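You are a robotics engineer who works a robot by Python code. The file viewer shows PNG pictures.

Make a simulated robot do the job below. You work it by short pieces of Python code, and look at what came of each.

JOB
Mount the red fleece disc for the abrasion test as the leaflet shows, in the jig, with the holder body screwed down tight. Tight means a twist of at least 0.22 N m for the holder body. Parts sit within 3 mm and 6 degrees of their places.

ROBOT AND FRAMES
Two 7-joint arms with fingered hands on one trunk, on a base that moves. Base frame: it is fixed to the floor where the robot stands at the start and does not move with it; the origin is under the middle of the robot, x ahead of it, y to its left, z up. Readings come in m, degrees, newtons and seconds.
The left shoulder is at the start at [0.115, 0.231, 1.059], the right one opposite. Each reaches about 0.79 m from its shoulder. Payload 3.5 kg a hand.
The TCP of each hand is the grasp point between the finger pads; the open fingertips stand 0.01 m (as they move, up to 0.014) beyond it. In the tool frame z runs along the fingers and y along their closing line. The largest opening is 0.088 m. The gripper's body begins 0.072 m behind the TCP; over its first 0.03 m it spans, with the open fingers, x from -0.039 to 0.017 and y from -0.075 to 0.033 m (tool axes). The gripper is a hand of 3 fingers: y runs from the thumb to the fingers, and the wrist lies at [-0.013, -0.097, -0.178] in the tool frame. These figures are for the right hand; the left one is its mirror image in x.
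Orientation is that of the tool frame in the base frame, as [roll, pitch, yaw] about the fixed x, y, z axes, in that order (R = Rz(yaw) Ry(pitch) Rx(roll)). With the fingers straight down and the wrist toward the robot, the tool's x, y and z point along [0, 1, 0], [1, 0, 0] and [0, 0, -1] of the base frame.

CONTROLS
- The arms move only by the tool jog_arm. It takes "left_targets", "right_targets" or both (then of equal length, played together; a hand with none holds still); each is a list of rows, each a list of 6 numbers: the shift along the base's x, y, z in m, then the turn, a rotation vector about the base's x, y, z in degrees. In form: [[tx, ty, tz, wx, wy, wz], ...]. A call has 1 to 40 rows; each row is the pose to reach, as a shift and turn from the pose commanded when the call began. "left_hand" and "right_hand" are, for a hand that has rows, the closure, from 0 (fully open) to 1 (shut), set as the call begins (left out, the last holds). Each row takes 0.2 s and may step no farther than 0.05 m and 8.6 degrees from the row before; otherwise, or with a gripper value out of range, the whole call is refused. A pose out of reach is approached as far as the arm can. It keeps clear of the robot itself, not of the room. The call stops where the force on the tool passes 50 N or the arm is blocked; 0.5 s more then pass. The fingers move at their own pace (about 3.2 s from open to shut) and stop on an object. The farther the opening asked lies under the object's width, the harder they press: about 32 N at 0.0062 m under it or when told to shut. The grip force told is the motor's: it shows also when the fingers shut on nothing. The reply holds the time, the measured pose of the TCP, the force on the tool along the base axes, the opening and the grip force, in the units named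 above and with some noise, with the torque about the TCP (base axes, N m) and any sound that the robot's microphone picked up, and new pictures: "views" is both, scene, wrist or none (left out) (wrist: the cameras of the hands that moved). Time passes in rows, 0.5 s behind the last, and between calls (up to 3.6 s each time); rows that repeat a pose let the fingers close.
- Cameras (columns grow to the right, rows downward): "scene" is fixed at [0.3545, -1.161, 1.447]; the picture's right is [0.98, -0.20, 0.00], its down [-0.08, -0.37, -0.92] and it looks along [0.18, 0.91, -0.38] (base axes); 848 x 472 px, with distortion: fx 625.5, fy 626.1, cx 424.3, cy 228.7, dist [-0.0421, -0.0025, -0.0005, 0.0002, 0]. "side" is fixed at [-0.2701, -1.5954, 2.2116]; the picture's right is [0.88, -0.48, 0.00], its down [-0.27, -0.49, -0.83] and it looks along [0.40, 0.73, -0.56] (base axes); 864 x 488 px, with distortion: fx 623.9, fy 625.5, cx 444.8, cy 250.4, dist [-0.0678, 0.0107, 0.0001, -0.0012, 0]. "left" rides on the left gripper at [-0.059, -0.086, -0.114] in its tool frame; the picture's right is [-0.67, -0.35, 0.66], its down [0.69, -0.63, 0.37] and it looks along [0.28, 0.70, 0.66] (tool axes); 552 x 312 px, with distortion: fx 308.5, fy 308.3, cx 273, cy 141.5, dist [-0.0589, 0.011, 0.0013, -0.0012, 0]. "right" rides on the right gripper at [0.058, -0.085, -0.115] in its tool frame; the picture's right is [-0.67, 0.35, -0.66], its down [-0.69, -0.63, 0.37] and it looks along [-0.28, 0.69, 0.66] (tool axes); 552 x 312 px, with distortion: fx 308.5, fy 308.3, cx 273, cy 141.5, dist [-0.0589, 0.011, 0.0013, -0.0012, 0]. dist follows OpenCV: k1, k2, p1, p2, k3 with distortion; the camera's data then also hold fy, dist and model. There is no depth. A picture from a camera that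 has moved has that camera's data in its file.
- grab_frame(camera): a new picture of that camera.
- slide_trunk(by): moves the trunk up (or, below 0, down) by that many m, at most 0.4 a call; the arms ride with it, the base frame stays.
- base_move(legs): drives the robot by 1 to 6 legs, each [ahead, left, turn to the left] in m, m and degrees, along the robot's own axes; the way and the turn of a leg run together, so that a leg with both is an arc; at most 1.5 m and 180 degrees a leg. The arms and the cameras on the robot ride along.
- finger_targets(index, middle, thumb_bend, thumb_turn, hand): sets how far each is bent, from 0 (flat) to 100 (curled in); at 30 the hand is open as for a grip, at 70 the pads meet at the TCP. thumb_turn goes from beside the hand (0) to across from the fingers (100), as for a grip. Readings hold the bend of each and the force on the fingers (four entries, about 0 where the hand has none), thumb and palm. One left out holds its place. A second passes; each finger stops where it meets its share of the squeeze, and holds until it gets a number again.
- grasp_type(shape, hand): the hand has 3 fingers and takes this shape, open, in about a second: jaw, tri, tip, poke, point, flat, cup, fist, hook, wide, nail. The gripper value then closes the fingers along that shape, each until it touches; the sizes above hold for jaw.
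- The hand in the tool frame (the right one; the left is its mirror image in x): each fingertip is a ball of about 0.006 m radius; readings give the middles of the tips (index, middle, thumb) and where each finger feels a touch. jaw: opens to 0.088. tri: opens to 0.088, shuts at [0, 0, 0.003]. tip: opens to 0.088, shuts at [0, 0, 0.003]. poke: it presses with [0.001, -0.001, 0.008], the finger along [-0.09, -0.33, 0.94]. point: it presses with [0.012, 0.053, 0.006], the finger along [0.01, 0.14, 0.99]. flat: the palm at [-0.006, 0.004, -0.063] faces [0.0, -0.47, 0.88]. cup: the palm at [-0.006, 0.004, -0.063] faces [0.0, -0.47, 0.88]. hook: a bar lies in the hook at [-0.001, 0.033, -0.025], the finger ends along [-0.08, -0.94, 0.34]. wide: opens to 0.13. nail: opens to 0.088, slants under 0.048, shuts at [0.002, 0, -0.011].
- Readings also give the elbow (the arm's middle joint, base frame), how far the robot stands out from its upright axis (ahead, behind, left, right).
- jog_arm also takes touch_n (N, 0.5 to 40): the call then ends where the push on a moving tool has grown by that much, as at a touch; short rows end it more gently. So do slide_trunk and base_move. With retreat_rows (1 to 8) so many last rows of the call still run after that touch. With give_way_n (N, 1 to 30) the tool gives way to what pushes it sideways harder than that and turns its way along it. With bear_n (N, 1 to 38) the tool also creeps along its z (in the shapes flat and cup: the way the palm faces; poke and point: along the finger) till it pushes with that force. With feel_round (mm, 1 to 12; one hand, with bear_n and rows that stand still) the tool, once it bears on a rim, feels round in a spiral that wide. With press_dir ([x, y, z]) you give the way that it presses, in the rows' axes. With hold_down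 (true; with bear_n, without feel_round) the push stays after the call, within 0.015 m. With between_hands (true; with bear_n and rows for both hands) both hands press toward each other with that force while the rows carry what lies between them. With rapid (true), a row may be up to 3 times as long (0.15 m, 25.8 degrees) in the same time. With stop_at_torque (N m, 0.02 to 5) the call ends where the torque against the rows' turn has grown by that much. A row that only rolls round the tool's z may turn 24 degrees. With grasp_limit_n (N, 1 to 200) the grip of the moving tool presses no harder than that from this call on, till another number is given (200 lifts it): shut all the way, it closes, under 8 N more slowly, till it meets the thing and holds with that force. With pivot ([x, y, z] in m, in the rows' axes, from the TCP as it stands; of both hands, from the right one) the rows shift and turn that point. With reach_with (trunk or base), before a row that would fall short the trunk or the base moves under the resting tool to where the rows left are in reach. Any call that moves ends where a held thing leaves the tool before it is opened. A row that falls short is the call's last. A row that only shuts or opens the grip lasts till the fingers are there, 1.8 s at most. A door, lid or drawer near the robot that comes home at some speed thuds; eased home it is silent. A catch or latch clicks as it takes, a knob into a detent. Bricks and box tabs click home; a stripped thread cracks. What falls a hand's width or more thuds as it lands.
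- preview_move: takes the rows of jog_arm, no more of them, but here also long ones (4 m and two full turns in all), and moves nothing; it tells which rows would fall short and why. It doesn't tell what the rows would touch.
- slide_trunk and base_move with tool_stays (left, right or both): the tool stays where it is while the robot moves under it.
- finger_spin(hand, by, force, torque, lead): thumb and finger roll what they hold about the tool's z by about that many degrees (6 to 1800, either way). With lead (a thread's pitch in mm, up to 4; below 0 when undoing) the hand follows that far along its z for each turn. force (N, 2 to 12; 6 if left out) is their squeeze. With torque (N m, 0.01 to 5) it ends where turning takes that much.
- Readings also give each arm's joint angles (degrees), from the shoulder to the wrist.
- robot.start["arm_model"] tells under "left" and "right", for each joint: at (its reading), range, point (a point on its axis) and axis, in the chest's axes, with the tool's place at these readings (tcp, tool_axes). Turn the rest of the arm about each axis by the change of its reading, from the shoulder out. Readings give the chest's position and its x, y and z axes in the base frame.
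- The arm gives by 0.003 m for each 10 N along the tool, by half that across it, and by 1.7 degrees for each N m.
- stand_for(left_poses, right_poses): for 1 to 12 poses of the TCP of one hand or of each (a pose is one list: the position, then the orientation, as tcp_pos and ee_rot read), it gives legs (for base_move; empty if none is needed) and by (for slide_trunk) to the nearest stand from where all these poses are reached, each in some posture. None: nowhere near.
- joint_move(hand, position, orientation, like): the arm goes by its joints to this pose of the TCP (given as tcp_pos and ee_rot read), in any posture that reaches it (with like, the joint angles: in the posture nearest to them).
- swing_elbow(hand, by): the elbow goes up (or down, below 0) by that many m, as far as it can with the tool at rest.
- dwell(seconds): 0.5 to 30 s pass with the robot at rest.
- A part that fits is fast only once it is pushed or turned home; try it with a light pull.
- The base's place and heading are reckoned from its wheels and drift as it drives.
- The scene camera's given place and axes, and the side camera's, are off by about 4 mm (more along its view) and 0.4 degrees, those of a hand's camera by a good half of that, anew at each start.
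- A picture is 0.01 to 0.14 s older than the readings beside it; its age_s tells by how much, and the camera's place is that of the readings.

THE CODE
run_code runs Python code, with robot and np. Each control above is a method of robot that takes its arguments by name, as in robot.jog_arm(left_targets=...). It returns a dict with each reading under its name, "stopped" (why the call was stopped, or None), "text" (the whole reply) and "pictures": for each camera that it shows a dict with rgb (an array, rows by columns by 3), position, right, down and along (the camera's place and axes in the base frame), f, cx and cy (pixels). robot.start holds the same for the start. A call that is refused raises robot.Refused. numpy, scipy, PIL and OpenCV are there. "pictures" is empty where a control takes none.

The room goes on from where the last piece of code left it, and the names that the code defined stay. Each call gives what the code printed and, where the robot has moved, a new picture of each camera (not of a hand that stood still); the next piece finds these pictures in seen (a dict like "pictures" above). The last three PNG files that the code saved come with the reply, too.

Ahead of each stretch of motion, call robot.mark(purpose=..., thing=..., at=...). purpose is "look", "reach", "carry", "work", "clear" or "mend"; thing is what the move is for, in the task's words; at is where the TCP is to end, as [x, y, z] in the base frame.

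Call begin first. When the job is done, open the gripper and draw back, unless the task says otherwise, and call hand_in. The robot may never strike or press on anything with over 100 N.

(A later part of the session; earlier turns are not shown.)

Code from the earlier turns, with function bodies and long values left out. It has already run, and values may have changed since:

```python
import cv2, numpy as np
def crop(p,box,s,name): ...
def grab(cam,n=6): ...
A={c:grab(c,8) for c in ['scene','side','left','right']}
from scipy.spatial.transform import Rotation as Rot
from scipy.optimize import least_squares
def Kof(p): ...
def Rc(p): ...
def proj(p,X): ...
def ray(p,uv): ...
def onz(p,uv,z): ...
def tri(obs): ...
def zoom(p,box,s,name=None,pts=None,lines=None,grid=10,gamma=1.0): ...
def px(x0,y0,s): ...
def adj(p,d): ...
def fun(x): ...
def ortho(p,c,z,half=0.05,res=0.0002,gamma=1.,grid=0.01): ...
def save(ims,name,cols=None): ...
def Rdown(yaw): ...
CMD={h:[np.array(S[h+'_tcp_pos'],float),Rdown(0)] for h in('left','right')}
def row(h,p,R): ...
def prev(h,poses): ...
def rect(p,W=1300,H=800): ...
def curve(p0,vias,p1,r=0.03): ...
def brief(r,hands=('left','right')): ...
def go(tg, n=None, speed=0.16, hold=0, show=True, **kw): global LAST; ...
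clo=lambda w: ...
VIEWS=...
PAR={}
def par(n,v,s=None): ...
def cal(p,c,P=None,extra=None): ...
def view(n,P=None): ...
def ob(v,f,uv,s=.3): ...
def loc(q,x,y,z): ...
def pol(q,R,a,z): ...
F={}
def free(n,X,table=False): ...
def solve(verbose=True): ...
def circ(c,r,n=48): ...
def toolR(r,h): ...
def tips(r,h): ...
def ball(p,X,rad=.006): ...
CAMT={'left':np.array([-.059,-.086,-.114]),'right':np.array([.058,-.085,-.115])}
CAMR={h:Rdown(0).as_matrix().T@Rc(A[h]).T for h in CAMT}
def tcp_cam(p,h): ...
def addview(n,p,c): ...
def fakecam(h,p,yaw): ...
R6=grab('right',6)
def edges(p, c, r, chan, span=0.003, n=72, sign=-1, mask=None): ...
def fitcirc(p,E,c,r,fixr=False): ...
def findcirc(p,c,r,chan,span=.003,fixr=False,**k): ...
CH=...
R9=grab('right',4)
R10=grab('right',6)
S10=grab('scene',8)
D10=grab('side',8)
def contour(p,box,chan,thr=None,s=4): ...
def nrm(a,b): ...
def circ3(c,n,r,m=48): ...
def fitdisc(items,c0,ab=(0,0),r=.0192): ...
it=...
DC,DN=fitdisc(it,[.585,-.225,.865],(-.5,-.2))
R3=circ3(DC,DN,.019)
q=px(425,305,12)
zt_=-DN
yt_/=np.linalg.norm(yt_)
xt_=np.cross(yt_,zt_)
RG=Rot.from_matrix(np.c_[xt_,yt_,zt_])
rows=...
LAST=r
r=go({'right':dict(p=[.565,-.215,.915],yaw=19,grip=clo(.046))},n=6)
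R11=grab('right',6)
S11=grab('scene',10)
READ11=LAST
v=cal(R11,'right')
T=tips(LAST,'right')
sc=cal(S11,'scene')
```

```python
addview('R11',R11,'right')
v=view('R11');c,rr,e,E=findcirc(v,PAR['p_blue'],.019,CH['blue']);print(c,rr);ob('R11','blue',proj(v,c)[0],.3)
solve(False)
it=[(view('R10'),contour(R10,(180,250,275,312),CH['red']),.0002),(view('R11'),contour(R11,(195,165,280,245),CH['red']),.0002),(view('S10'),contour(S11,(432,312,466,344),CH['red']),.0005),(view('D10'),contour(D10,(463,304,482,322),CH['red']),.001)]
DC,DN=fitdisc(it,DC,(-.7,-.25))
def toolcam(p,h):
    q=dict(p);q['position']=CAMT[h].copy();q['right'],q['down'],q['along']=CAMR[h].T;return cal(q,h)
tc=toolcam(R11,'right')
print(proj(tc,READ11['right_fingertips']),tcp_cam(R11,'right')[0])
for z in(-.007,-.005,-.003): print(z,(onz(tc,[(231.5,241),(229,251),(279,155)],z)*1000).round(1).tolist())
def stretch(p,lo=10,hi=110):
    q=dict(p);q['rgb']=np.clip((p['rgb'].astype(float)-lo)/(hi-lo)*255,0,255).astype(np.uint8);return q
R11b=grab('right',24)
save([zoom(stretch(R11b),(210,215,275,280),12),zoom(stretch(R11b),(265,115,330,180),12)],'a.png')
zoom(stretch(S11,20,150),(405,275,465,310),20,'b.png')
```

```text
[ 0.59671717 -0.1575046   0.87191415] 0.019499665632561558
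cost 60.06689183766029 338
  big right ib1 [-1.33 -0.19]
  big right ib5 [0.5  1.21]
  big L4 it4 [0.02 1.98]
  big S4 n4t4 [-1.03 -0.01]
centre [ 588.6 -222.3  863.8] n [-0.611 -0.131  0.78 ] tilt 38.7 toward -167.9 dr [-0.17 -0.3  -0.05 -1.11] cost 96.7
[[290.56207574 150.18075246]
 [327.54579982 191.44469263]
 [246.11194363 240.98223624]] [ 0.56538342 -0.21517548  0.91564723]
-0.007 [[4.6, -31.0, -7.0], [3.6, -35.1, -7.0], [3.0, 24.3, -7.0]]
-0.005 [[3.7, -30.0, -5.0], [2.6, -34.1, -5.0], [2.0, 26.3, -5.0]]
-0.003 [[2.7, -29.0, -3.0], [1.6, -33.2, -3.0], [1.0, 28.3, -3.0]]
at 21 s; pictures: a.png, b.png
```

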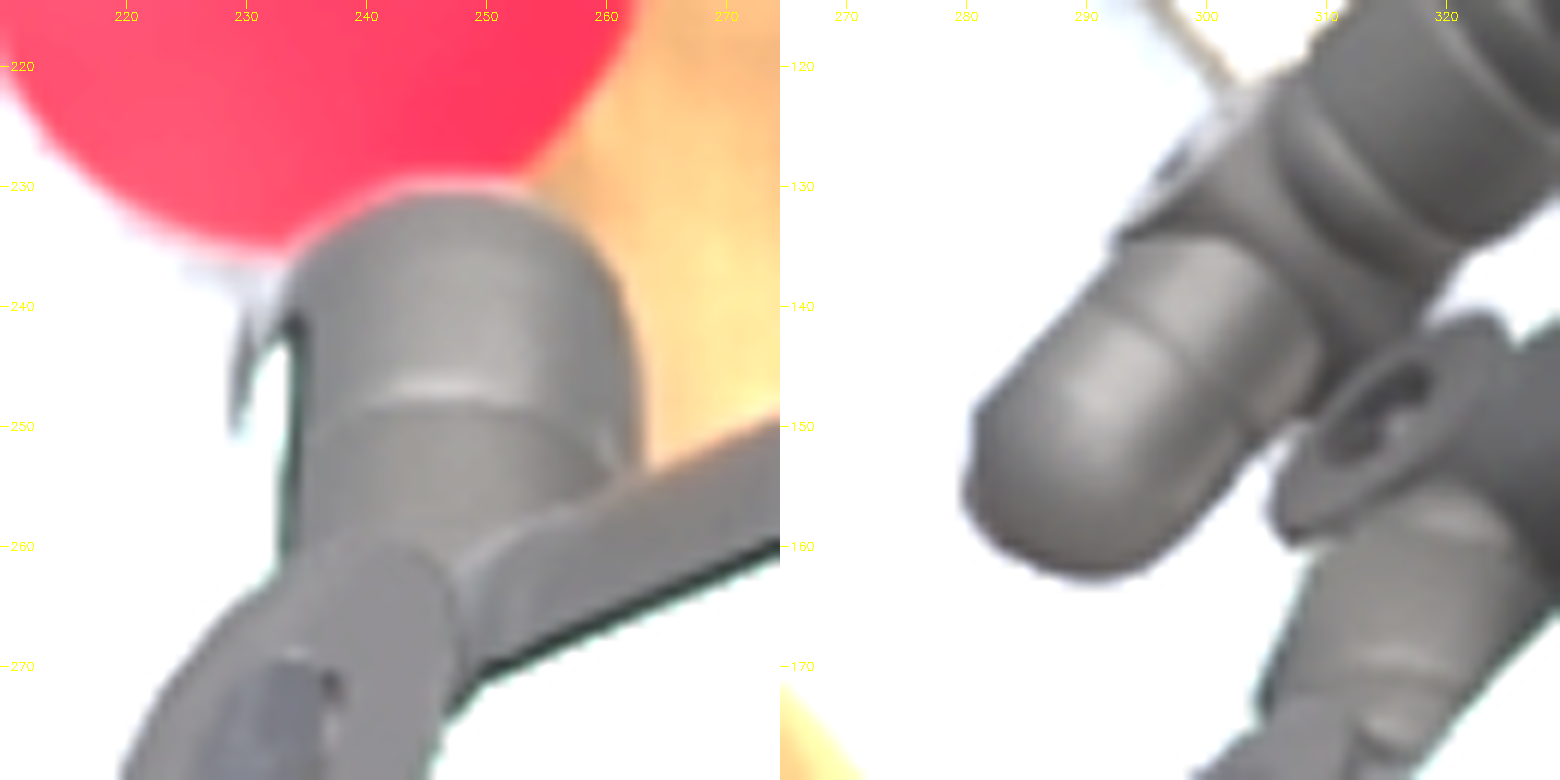

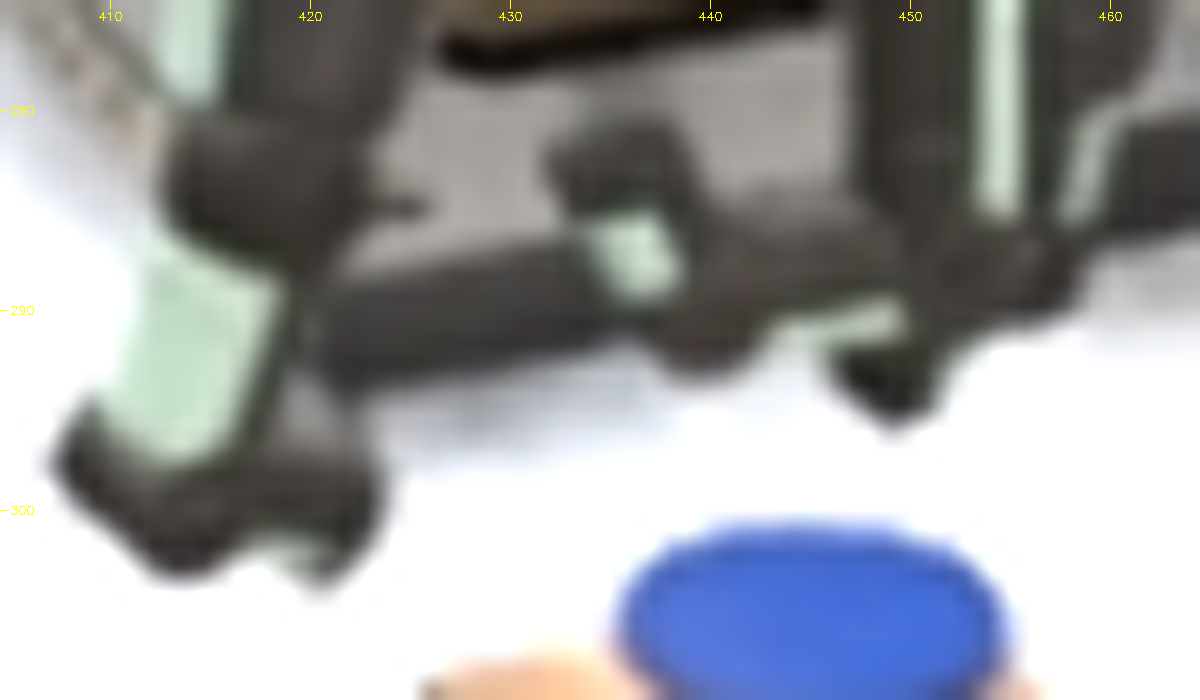

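```python
DN=nrm(-.611/.78,-.145/.78)
zt_=-DN;yt_=np.cross([0,0,1],zt_);yt_/=np.linalg.norm(yt_);xt_=np.cross(yt_,zt_)
RG=Rot.from_matrix(np.c_[xt_,yt_,zt_]);print(xt_,yt_,zt_)
r=robot.grasp_type(shape='tip',hand='right');LAST=r
r=go({'right':dict(p=DC+DN*.033,R=RG,grip=clo(.046))})
R12=grab('right',6);S12=grab('scene',10);D12=grab('side',10);READ12=LAST
v=cal(R12,'right');T=tips(LAST,'right');sc=cal(S12,'scene');print(T,CMD['right'][0],tcp_cam(R12,'right')[0])
R3=circ3(DC,DN,.019)
zoom(v,(150,90,350,290),5,'a.png',gamma=.6,lines=[ball(v,t) for t in T]+[proj(v,R3),proj(v,circ(PAR['p_blue'],.019))])
zoom(sc,(405,285,490,350),12,'b.png',gamma=.6,lines=[ball(sc,t) for t in T])
```

```text
[-0.75788205 -0.17985744 -0.62710931] [-0.23090284  0.97297681  0.        ] [ 0.61016282  0.14480132 -0.77893126]
t 25.5 stopped: None
right {'tcp_pos': [0.569, -0.2282, 0.8889], 'ee_rot': [179.6, 38.5, -166.9], 'wrist_force': [0.5, 0.0, -1.3], 'wrist_torque': [-0.02, -0.02, -0.01], 'width': 0.0487, 'finger_force': 0.2, 'shape': 'tip', 'bend': [48.0, 93.0, 47.0, 100.0], 'finger forces': [0.1, 0.0, 0.0, 0.0, 0.1, 0.1], 'fingertips': [[0.0006, 0.0294, 0.0037], [-0.0079, -0.0025, -0.0399], [0.0001, -0.0298, 0.0033]], 'joint angles': [48.9, 70.0, -19.3, 106.8, 121.4, -70.3, -62.7], 'elbow': [0.2565, -0.4945, 0.9634]}
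  >> right joints allow a turn about the tool's z of [170.0, -180.0]
[[ 0.56399228 -0.199154    0.88579154]
 [ 0.55147069 -0.23513193  0.92502951]
 [ 0.57779953 -0.25672412  0.88609239]] [ 0.56848532 -0.22706728  0.88953228] [ 0.57003993 -0.22791623  0.88841272]
at 25 s; pictures: scene, right, side, a.png, b.png
```

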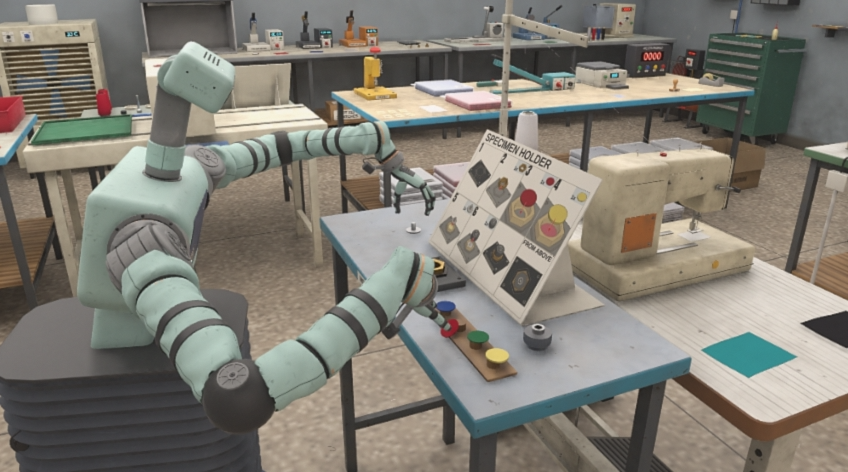

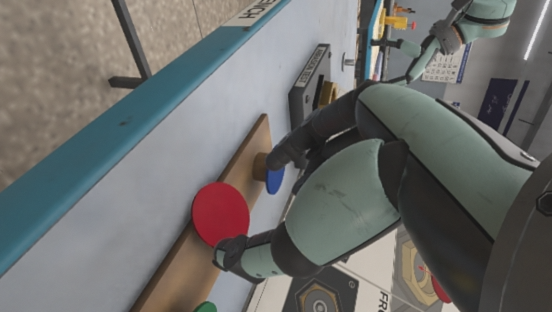

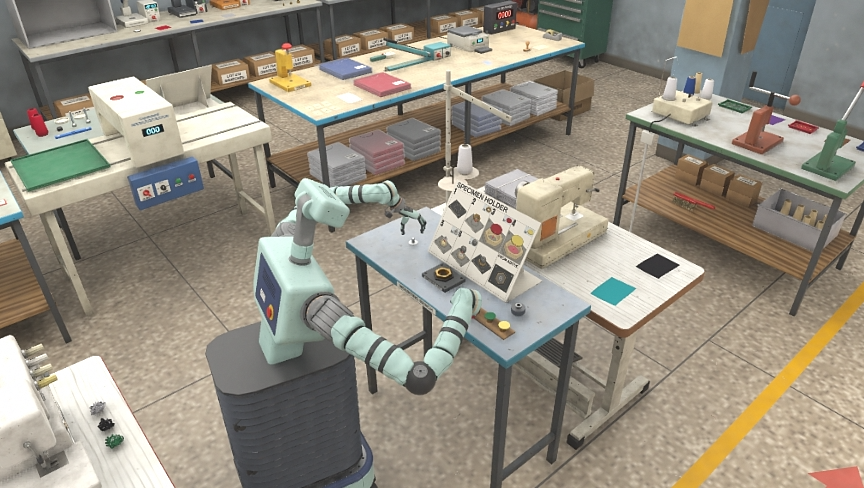

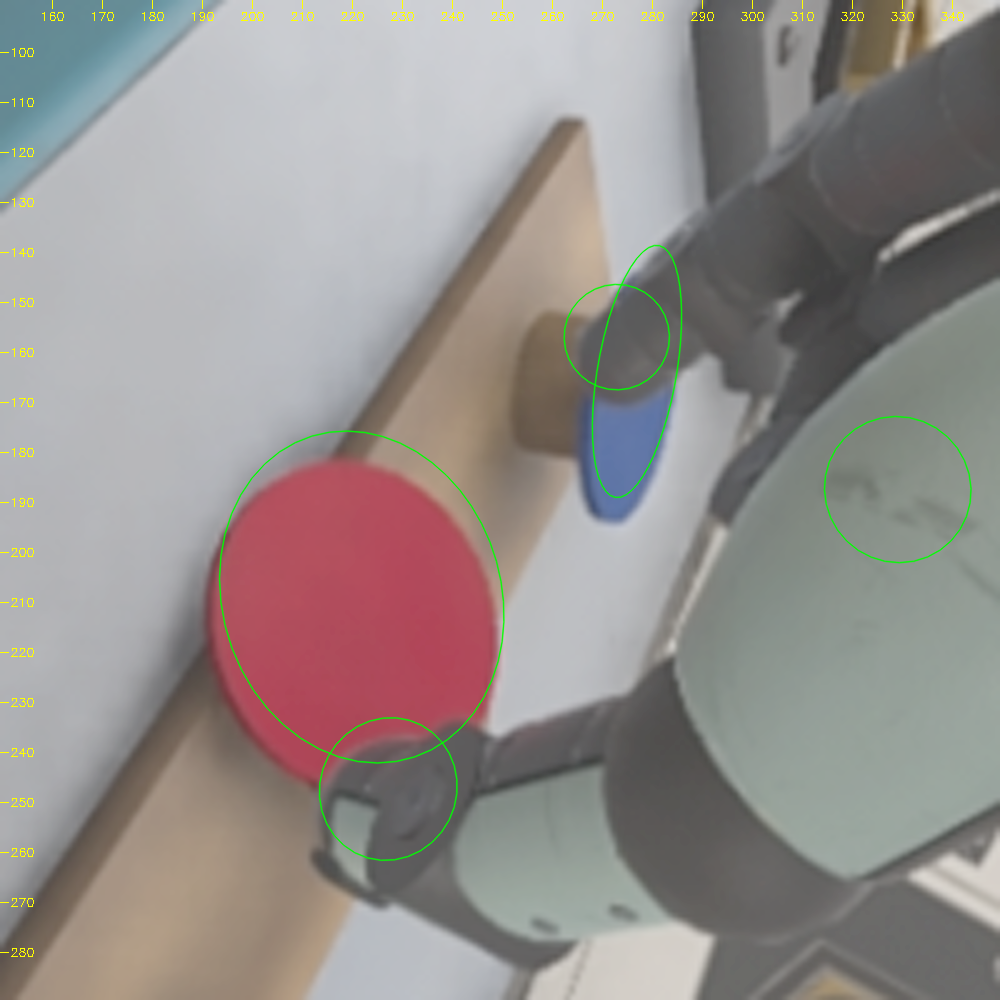

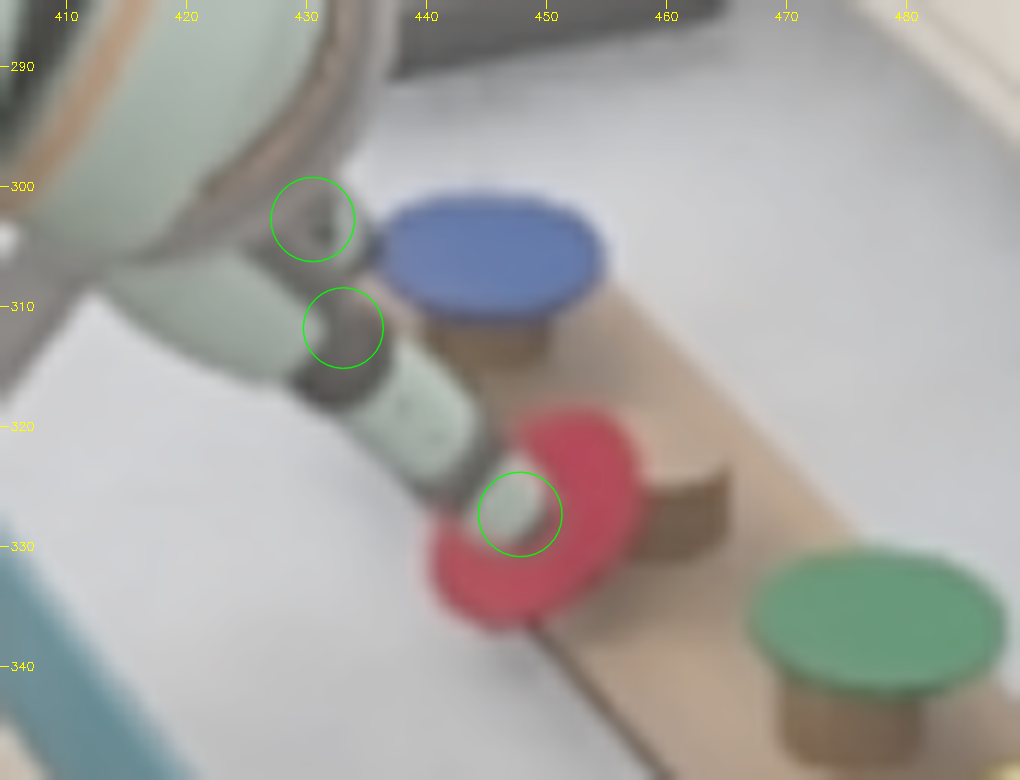

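```python
v=cal(R12,'right')
nm=['NL','NR','cNR','bNR','cNL','bNL','brdNL','stem','ins','ob3','ot3']
zoom(v,(250,30,370,130),9,'a.png',gamma=.6,pts=proj(v,[F[n](PAR) for n in nm]))
print(dict(zip(nm,proj(v,[F[n](PAR) for n in nm]).round(1).tolist())))
tc=toolcam(R12,'right')
save([zoom(stretch(R12,10,160),(195,135,310,280),6,lines=[ball(tc,np.array(t)) for t in READ12['right_fingertips']]),zoom(stretch(R9,10,160),(195,135,310,280),6,lines=[ball(tc,np.array(t)) for t in [[0.0054, 0.022, 0.0033], [-0.0086, 0.0222, 0.0029], [-0.0001, -0.0232, 0.0014]]],pts=proj(tc,[[0.0058, 0.0178, 0.0028], [-0.0065, 0.0168, 0.0028], [-0.0008, -0.0193, 0.0027]]))],'b.png')
t9=toolcam(R9,'right')
for z in(.001,.002,.003,.004): print(z,findcirc(t9,[0,0,z],.019,CH['red'],mask=lambda a:a<200 or a>320)[:3])
```

```text
{'NL': [330.0, 51.1], 'NR': [307.3, 94.6], 'cNR': [303.4, 90.6], 'bNR': [288.7, 89.3], 'cNL': [331.3, 40.0], 'bNL': [319.8, 39.6], 'brdNL': [267.0, 108.7], 'stem': [355.2, 59.8], 'ins': [345.5, 59.3], 'ob3': [319.4, 70.3], 'ot3': [324.5, 70.6]}
0.001 (array([-0.00152636, -0.00305089,  0.001     ]), np.float64(0.01958851749494763), np.float64(0.00013410821403911366))
0.002 (array([-0.00202865, -0.00233693,  0.002     ]), np.float64(0.019755263680910427), np.float64(0.00013226027031318713))
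0.003 (array([-0.00253222, -0.00162563,  0.003     ]), np.float64(0.019922066535264765), np.float64(0.00013506306747579355))
0.004 (array([-0.0030374 , -0.00091667,  0.004     ]), np.float64(0.020090628001320675), np.float64(0.00012916884570823156))
at 25 s; pictures: a.png, b.png
```

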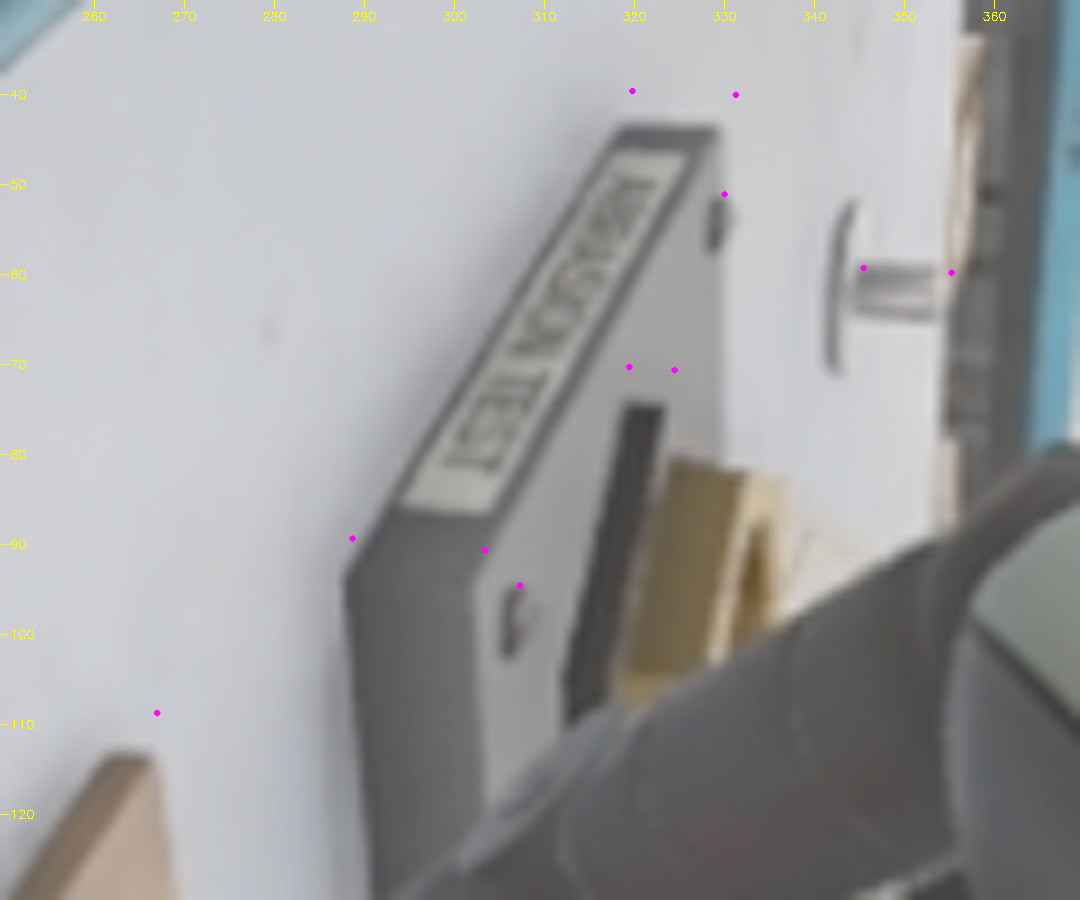

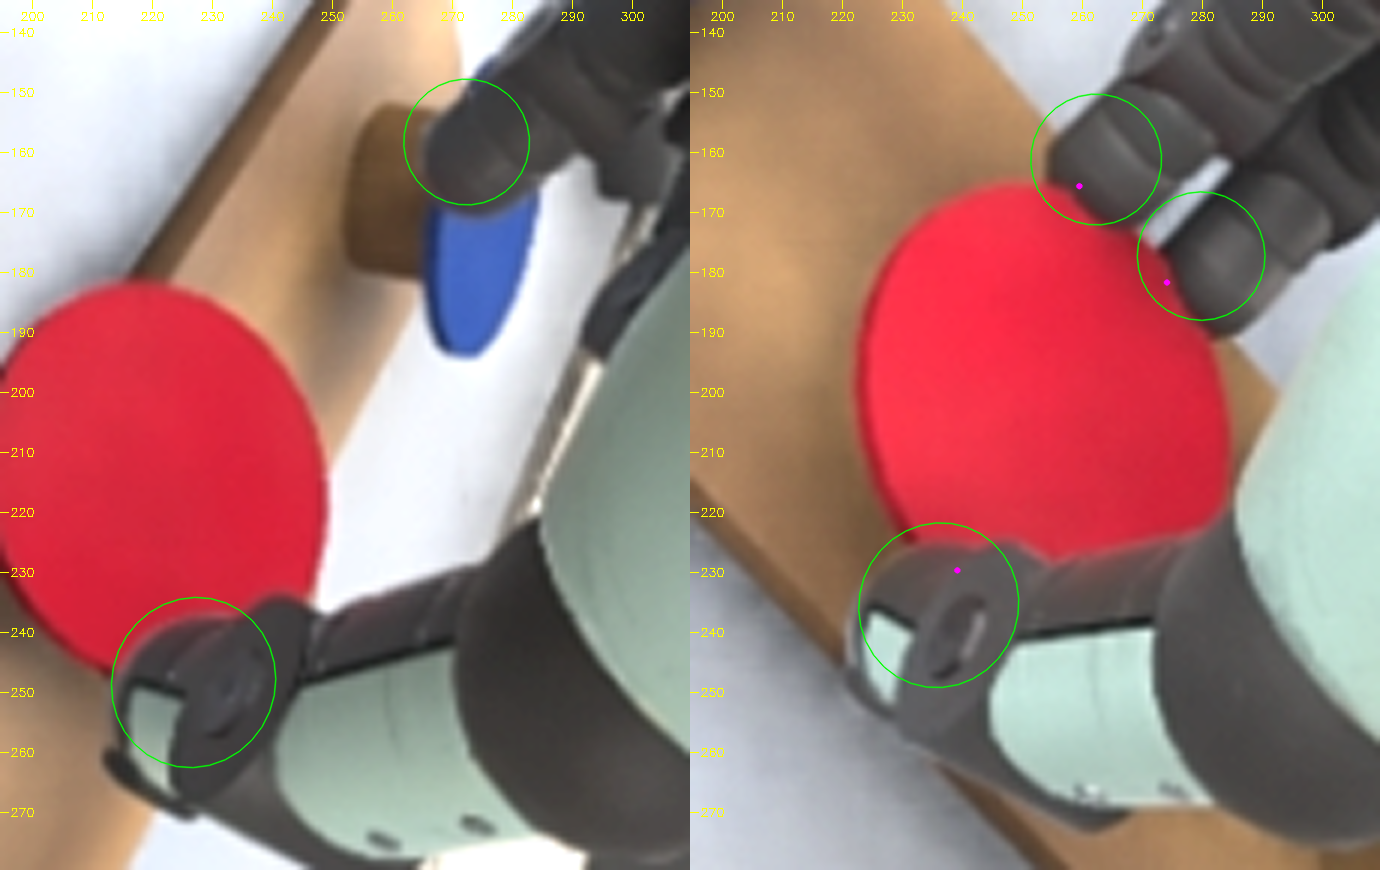

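```python
def addview(n,p,c,sp=.0007,sr=.08):
    VIEWS[n]=(p,c)
    if c in('left','right'): par('v_'+n,np.zeros(6),[sp]*3+[np.radians(sr)]*3)
addview('R12',R12,'right',.0015,.3)
q=px(250,30,9)
for n,uv in dict(cNL=(719,124),bNL=(620,123),bNR=(343,578),cNR=(472,585),NR=(520,622),NL=(720,226),brdNL=(151,754),ob3=(626,401),ot3=(665,403),stem=(940,292),ins=(855,290)).items(): ob('R12',n,q(*uv),.5)
v=cal(R12,'right');v=adj(v,np.zeros(6))
solve(False)
c,rr,e,E=findcirc(view('R12'),PAR['p_blue'],.019,CH['blue'],span=.004,mask=lambda a:a<60 or a>290,fixr=True);print('blue',c,PAR['p_blue'],e)
E12=contour(R12,(180,170,262,258),CH['red']);E12=E12[~((E12[:,1]>231)&(E12[:,0]>212))]
it2=it+[(view('R12'),E12,.0002)]
it2=[(view(n),e,s) for n,(_,e,s) in zip(['R10','R11','S10','D10','R12'],it2)]
DC,DN2=fitdisc(it2,DC,(-.7,-.25))
print(PAR['v_R12']*1000,PAR['m_right']*1000,PAR['zt'],PAR['p_brdNL'],PAR['p_blue'],PAR['jig'])
DEL={'right':np.array([-.0013,-.0017,-.0015])}
M0={'right':PAR['m_right'].copy()}
def truecam(h,p=None):
    q=dict(p or A[h]);q['position']=CAMT[h].copy();q['right'],q['down'],q['along']=CAMR[h].T
    q=cal(q,h,{'m_'+h:M0[h]});q['position']=q['position']-DEL[h];return q
def handpose(v,h):
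    t=truecam(h);R=Rc(v).T@Rc(t);return v['position']-R@t['position'],Rot.from_matrix(R)
hp,hR=handpose(view('R12'),'right');print(hp,hR.as_euler('xyz',degrees=True),READ12['right_tcp_pos'])
print('disc in tool',hR.inv().apply(DC-hp)*1000,hR.inv().apply(DN2))
for n in('R7','R10','R11'): print(n,handpose(view(n),'right')[0],handpose(view(n),'right')[1].as_euler('xyz',degrees=True))
T=hp+hR.apply(READ12['right_fingertips']);sc=cal(S12,'scene');v=view('R12');R3=circ3(DC,DN2,.019)
save([zoom(v,(180,130,310,280),5,gamma=.6,lines=[ball(v,t) for t in T]+[proj(v,R3),proj(v,circ(PAR['p_blue'],.019))]),zoom(sc,(420,300,470,345),16,gamma=.6,lines=[ball(sc,t) for t in T])],'a.png')
```

```text
cost 66.57518603634614 366
  big right ib1 [-1.36 -0.15]
  big right ib5 [0.48 1.23]
  big L4 it4 [0.05 1.99]
  big S4 n4t4 [-1.01 -0.02]
blue [ 0.59701918 -0.15658638  0.87203893] [ 0.5966726  -0.15626411  0.87203893] 0.00015311862389751595
centre [ 589.5 -222.3  863.2] n [-0.608 -0.137  0.782] tilt 38.5 toward -167.3 dr [-0.14 -0.22 -0.78 -1.11 -0.  ] cost 137.7
[-1.84992916  0.51585912 -0.09642383  3.16531343  3.67839472  2.84510435] [ 0.82446339  0.40475522 -2.07811196 -2.50889691  1.75594704  2.13586946] [0.85126013] [ 0.56411276 -0.13103782  0.85473718] [ 0.5966726  -0.15626411  0.87203893] [0.60311129 0.00563008 0.21141248]
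[ 0.56815341 -0.22860686  0.89029142] [ 179.37004506   38.43783487 -166.9375413 ] [0.569, -0.2282, 0.8889]
disc in tool [-0.56986616  0.92835412 34.99303363] [ 0.00152202  0.01445338 -0.99989439]
R7 [ 0.59870013 -0.21923366  0.9044164 ] [-1.79731188e+02  1.58340634e-01  1.08898013e+02]
R10 [ 0.60248682 -0.17710044  0.92080871] [-179.62907375    0.186559    108.81773551]
R11 [ 0.56390649 -0.21623966  0.9170062 ] [-179.93608239   -0.18879718  108.91322173]
at 25 s; pictures: a.png
```

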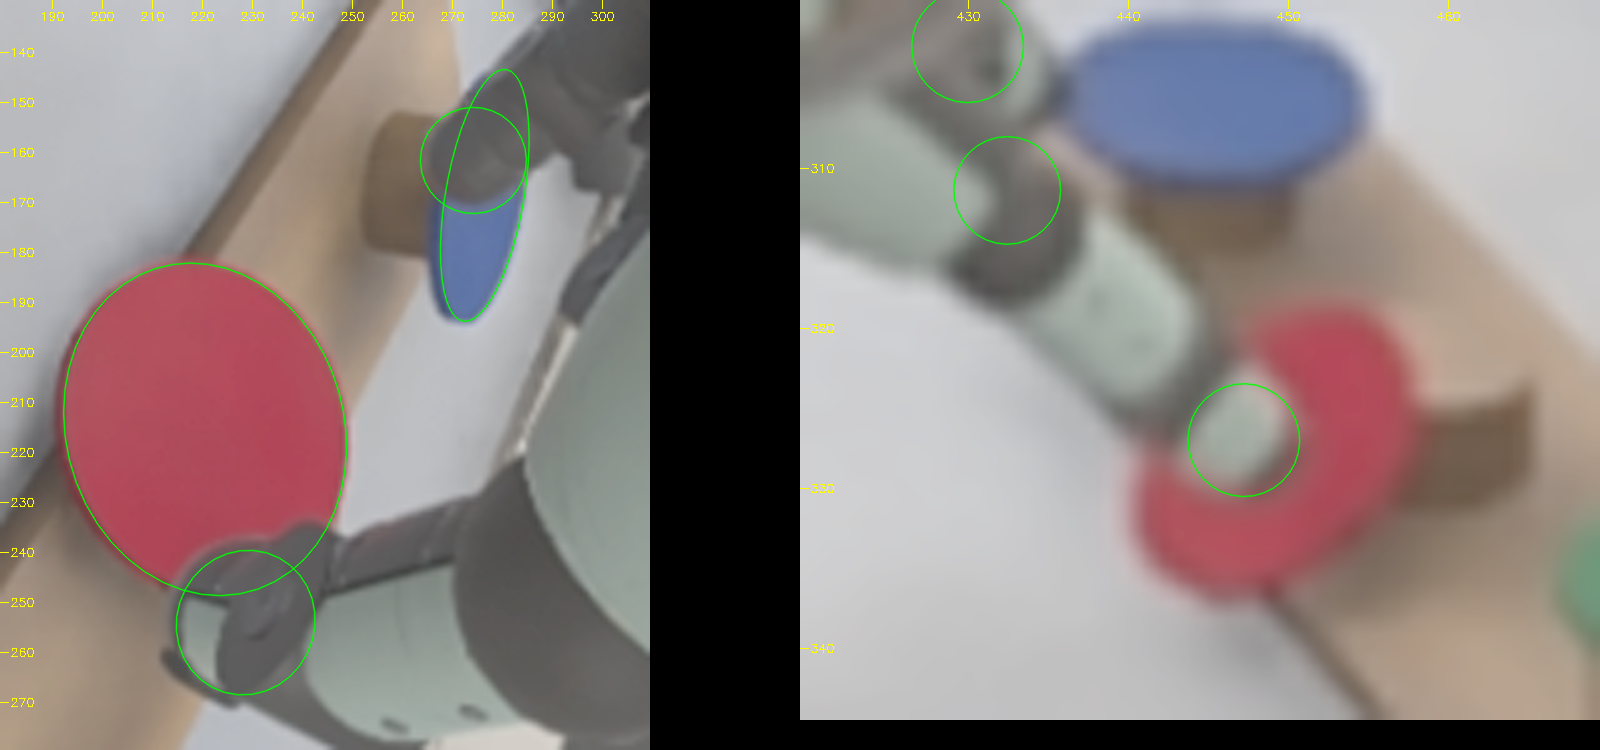

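```python
p0=CMD['right'][0].copy();d=hR.apply([-.0008,.0009,.0347])
r=go({'right':dict(p=p0+d)},n=10,touch_n=2)
R13=grab('right',6);S13=grab('scene',10);READ13=LAST;print(CMD['right'][0],p0+d)
def track(p0,p1,uvs,guess,w=7):
    a=cv2.cvtColor(p0['rgb'],cv2.COLOR_RGB2GRAY);b=cv2.cvtColor(p1['rgb'],cv2.COLOR_RGB2GRAY)
    b=np.clip(b*(np.median(a)/np.median(b)),0,255).astype(np.uint8)
    o,st,er=cv2.calcOpticalFlowPyrLK(a,b,np.float32(uvs).reshape(-1,1,2),np.float32(guess).reshape(-1,1,2).copy(),winSize=(2*w+1,2*w+1),maxLevel=0,flags=cv2.OPTFLOW_USE_INITIAL_FLOW)
    return o.reshape(-1,2),er.ravel()
v=cal(R13,'right',extra=PAR['v_R12']);hp,hR=handpose(v,'right');T=hp+hR.apply(LAST['right_fingertips']);sc=cal(S13,'scene')
print('disc in tool',hR.inv().apply(DC-hp)*1000,T)
save([zoom(v,(190,100,340,280),5,gamma=.6,lines=[ball(v,t) for t in T]+[proj(v,R3),proj(v,circ(PAR['p_blue'],.019))]),zoom(sc,(425,305,475,350),16,gamma=.6,lines=[ball(sc,t) for t in T])],'a.png')
```

```text
t 28.2 stopped: stopped in row 10 (right hand): the force on the tool changed by as much as was asked; the commanded pose now lies on the row's line, as far along as the tool got
right {'tcp_pos': [0.5895, -0.2219, 0.8646], 'ee_rot': [179.8, 38.5, -166.8], 'wrist_force': [-0.3, 0.1, 1.4], 'wrist_torque': [0.0, 0.01, 0.01], 'width': 0.0405, 'finger_force': 4.4, 'shape': 'tip', 'bend': [53.0, 95.0, 51.0, 100.0], 'finger forces': [0.9, 0.0, 0.0, 0.0, 1.0, 0.1], 'fingertips': [[0.0011, 0.0247, 0.0025], [-0.0082, -0.0029, -0.0422], [0.0007, -0.0263, 0.0016]], 'touch': [[0.0032, 0.0251, 0.0111], None, [0.0023, -0.0294, 0.0101]], 'joint angles': [50.3, 65.4, -22.0, 102.0, 118.4, -70.2, -65.5], 'elbow': [0.2662, -0.4796, 0.9478]}
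  >> right joints allow a turn about the tool's z of [160.0, -200.0]
  >> stopped in row 10 (right hand) the force on the tool changed by as much as was asked; the commanded pose now lies on the row's line, as far along as the tool got
[ 0.5895 -0.2219  0.8646] [ 0.58981244 -0.22080353  0.86285909]
disc in tool [-0.05208871 -1.10088987  3.946193  ] [[ 0.58171067 -0.19764623  0.863894  ]
 [ 0.56829088 -0.22961968  0.90443963]
 [ 0.59335989 -0.24730526  0.86438997]]
at 28 s; pictures: scene, right, side, a.png
```

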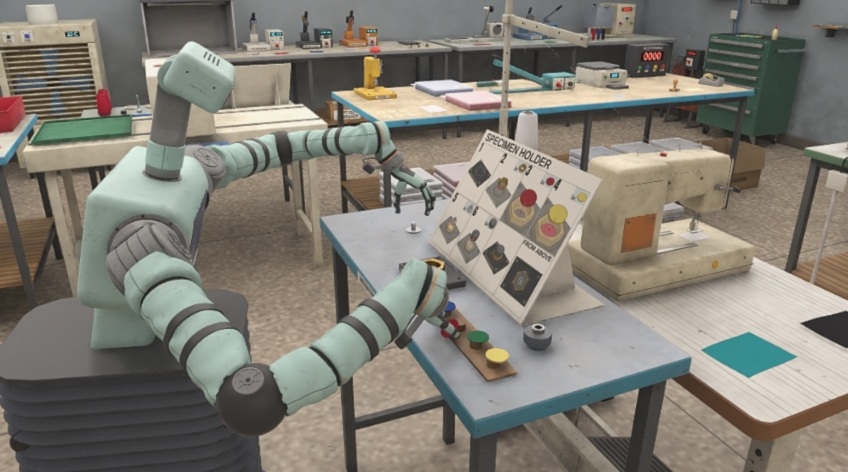

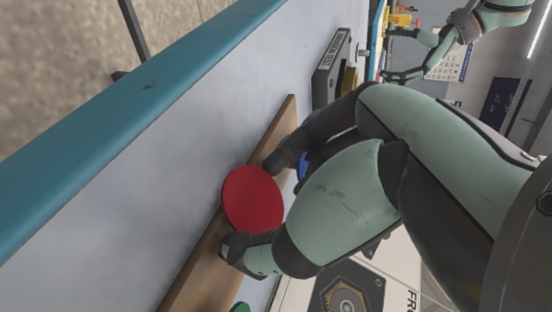

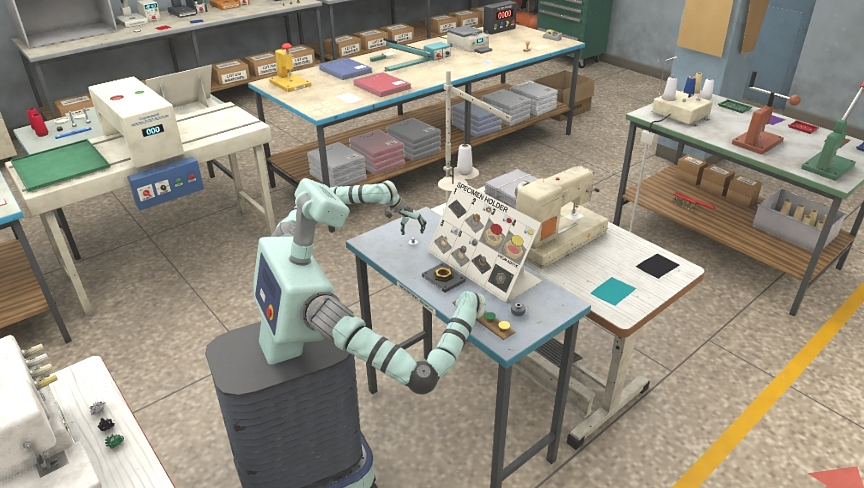

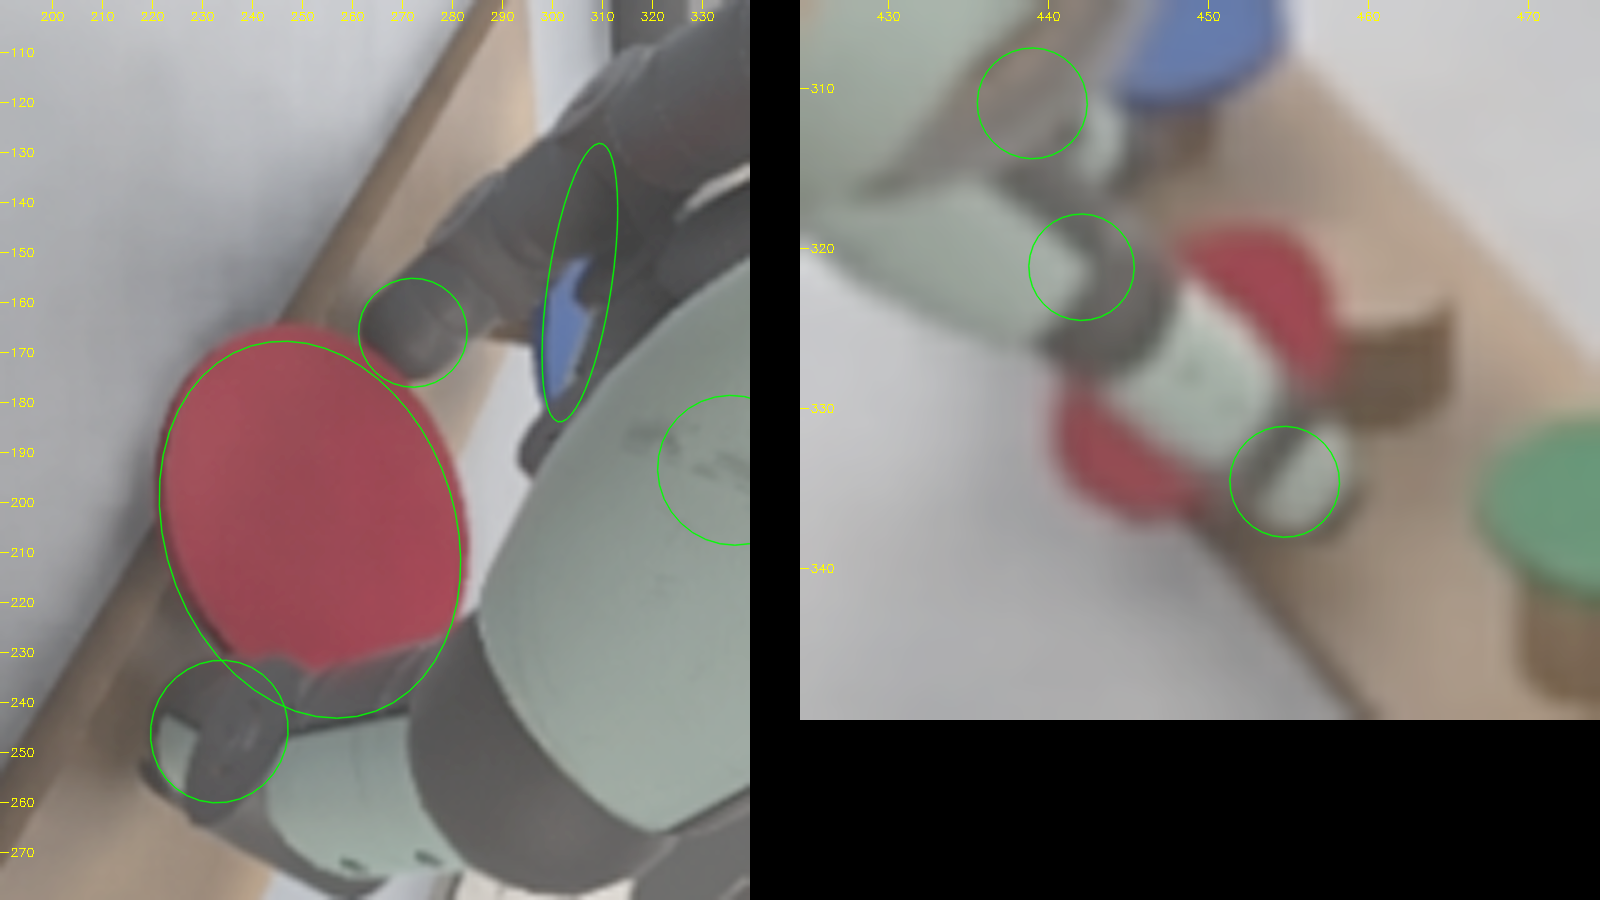

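```python
v=cal(R13,'right')
zoom(v,(270,15,390,115),9,'a.png',gamma=.6,pts=proj(v,[F[n](PAR) for n in nm]))
```

```text
at 28 s; pictures: a.png
```

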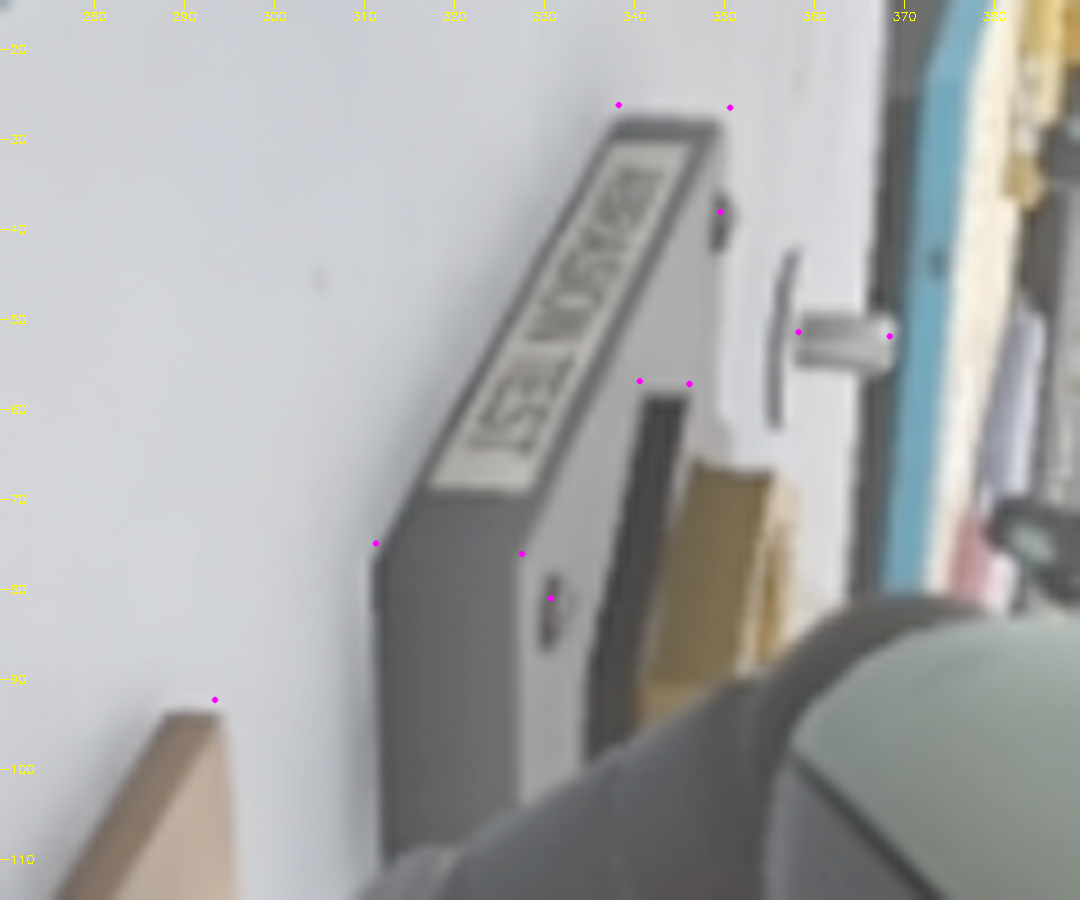

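```python
addview('R13',R13,'right',.0015,.3)
q=px(270,15,9)
for n,uv in dict(cNL=(722,119),bNL=(614,117),bNR=(371,560),cNR=(519,568),NR=(557,612),NL=(724,222),brdNL=(220,712),ob3=(641,394),ot3=(690,396),stem=(893,345),ins=(795,341)).items(): ob('R13',n,q(*uv),.5)
F['brdB']=lambda P:np.r_[P['p_brdNL'][:2],P['zt']];ob('R13','brdB',q(166,711),.5);ob('R12','brdB',px(250,30,9)(106,752),.5)
free('lean',DC)
E13=contour(R13,(210,155,292,242),CH['red']);E13=E13[E13[:,1]<221]
def cpix(v,E,c,n,r=None):
    d=ray(v,E);X=v['position']+d*(((c-v['position'])@n)/(d@n))[:,None]
    a=np.cross(n,[0,1,0]);a/=np.linalg.norm(a);b=np.cross(n,a);Y=np.c_[(X-c)@a,(X-c)@b]
    s=least_squares(lambda q:np.hypot(Y[:,0]-q[0],Y[:,1]-q[1])-(r or q[2]),[0,0,.019],loss='cauchy',f_scale=.0003,x_scale=.001)
    return proj(v,c+a*s.x[0]+b*s.x[1])[0],s.x
for n,E in zip(['R10','R11','S10','D10','R12','R13'],[e for _,e,_ in it2]+[E13]):
    uv,x=cpix(view(n),E,DC,DN2,.0192 if n[0]=='R' else None);print(n,x*1000);ob(n,'lean',uv,.4 if n[0]=='R' else .25)
solve(False)
DC=PAR['p_lean'].copy();hp,hR=handpose(view('R13'),'right');print(DC,PAR['zt'],PAR['p_brdNL'],hp,hR.as_euler('xyz',degrees=True))
print('disc in tool',hR.inv().apply(DC-hp)*1000,'nails',hp+hR.apply([[0.0032, 0.0251, 0.0111],[0.0023, -0.0294, 0.0101]]))
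```

```text
R10 [ 0.15241324  0.16288592 19.        ]
R11 [-0.05726008  0.07163136 19.        ]
S10 [-1.13658024 -1.17156396 18.94623527]
D10 [-0.27658346 -0.77324966 18.15700209]
R12 [ 0.04377299  0.0956712  19.        ]
R13 [-1.03134142  0.56612531 19.        ]
cost 74.85129018491767 410
  big right ib1 [-1.39 -0.13]
  big right ib5 [0.47 1.24]
  big L4 it4 [0.05 1.97]
  big S4 n4t4 [-0.97 -0.03]
[ 0.58951975 -0.22218214  0.86378694] [0.8510595] [ 0.56419283 -0.13130983  0.85517712] [ 0.58865866 -0.22175396  0.86617433] [ 179.61605538   38.42398235 -166.81518527]
disc in tool [ 0.90339938 -0.62890363  2.32654546] nails [[ 0.5870904  -0.19626597  0.85562147]
 [ 0.59982512 -0.24926381  0.85667809]]
at 28 s; pictures: none, as the robot has not moved
```

```python
pT=CMD['right'][0].copy()
r=go({'right':dict(p=pT-hR.apply([0,0,.020]))},n=3,show=False)
r=robot.grasp_type(shape='nail',hand='right');LAST=r
print(r['right_tcp_pos'],CMD['right'][0])
off=CMD['right'][0]-np.array(r['right_tcp_pos'])
r=go({'right':dict(p=pT+off*.7+hR.apply([.0004,-.0006,-.0068]),grip=clo(.038))},n=10)
R14=grab('right',6);S14=grab('scene',10);READ14=LAST;print(CMD['right'][0])
v=cal(R14,'right',extra=PAR['v_R13']);hp,hR=handpose(v,'right');T=hp+hR.apply(LAST['right_fingertips']);sc=cal(S14,'scene');R3=circ3(DC,DN2,.019)
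print('disc in tool',hR.inv().apply(DC-hp)*1000,T)
save([zoom(v,(190,100,340,300),5,gamma=.6,lines=[ball(v,t) for t in T]+[proj(v,R3),proj(v,circ(PAR['p_blue'],.019))]),zoom(sc,(425,305,475,350),16,gamma=.6,lines=[ball(sc,t) for t in T])],'a.png')
zoom(v,(270,15,390,115),9,'b.png',gamma=.6,pts=proj(v,[F[n](PAR) for n in nm]))
```

```text
[0.5781, -0.2234, 0.8802] [ 0.5772 -0.2253  0.8792]
t 33.3 stopped: None
right {'tcp_pos': [0.5857, -0.2226, 0.8681], 'ee_rot': [179.7, 38.6, -166.8], 'wrist_force': [0.5, 0.3, -0.4], 'wrist_torque': [0.01, 0.01, 0.01], 'width': 0.0388, 'finger_force': 0.2, 'shape': 'nail', 'bend': [61.0, 93.0, 40.0, 100.0], 'finger forces': [0.0, 0.0, 0.0, 0.0, 0.0, 0.1], 'fingertips': [[0.0008, 0.0247, -0.0116], [-0.0084, -0.0023, -0.0401], [-0.0007, -0.0267, -0.0119]], 'joint angles': [50.0, 66.1, -21.5, 102.6, 118.9, -70.3, -65.2], 'elbow': [0.2661, -0.4786, 0.9527]}
  >> right joints allow a turn about the tool's z of [160.0, -200.0]
[ 0.58460002 -0.22489335  0.86897549]
disc in tool [1.4694236  2.58982551 6.00733643] [[ 0.57429248 -0.2031602   0.87812648]
 [ 0.57033346 -0.23202347  0.90600349]
 [ 0.58712286 -0.25294924  0.87898278]]
at 33 s; pictures: scene, side, a.png, b.png
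```

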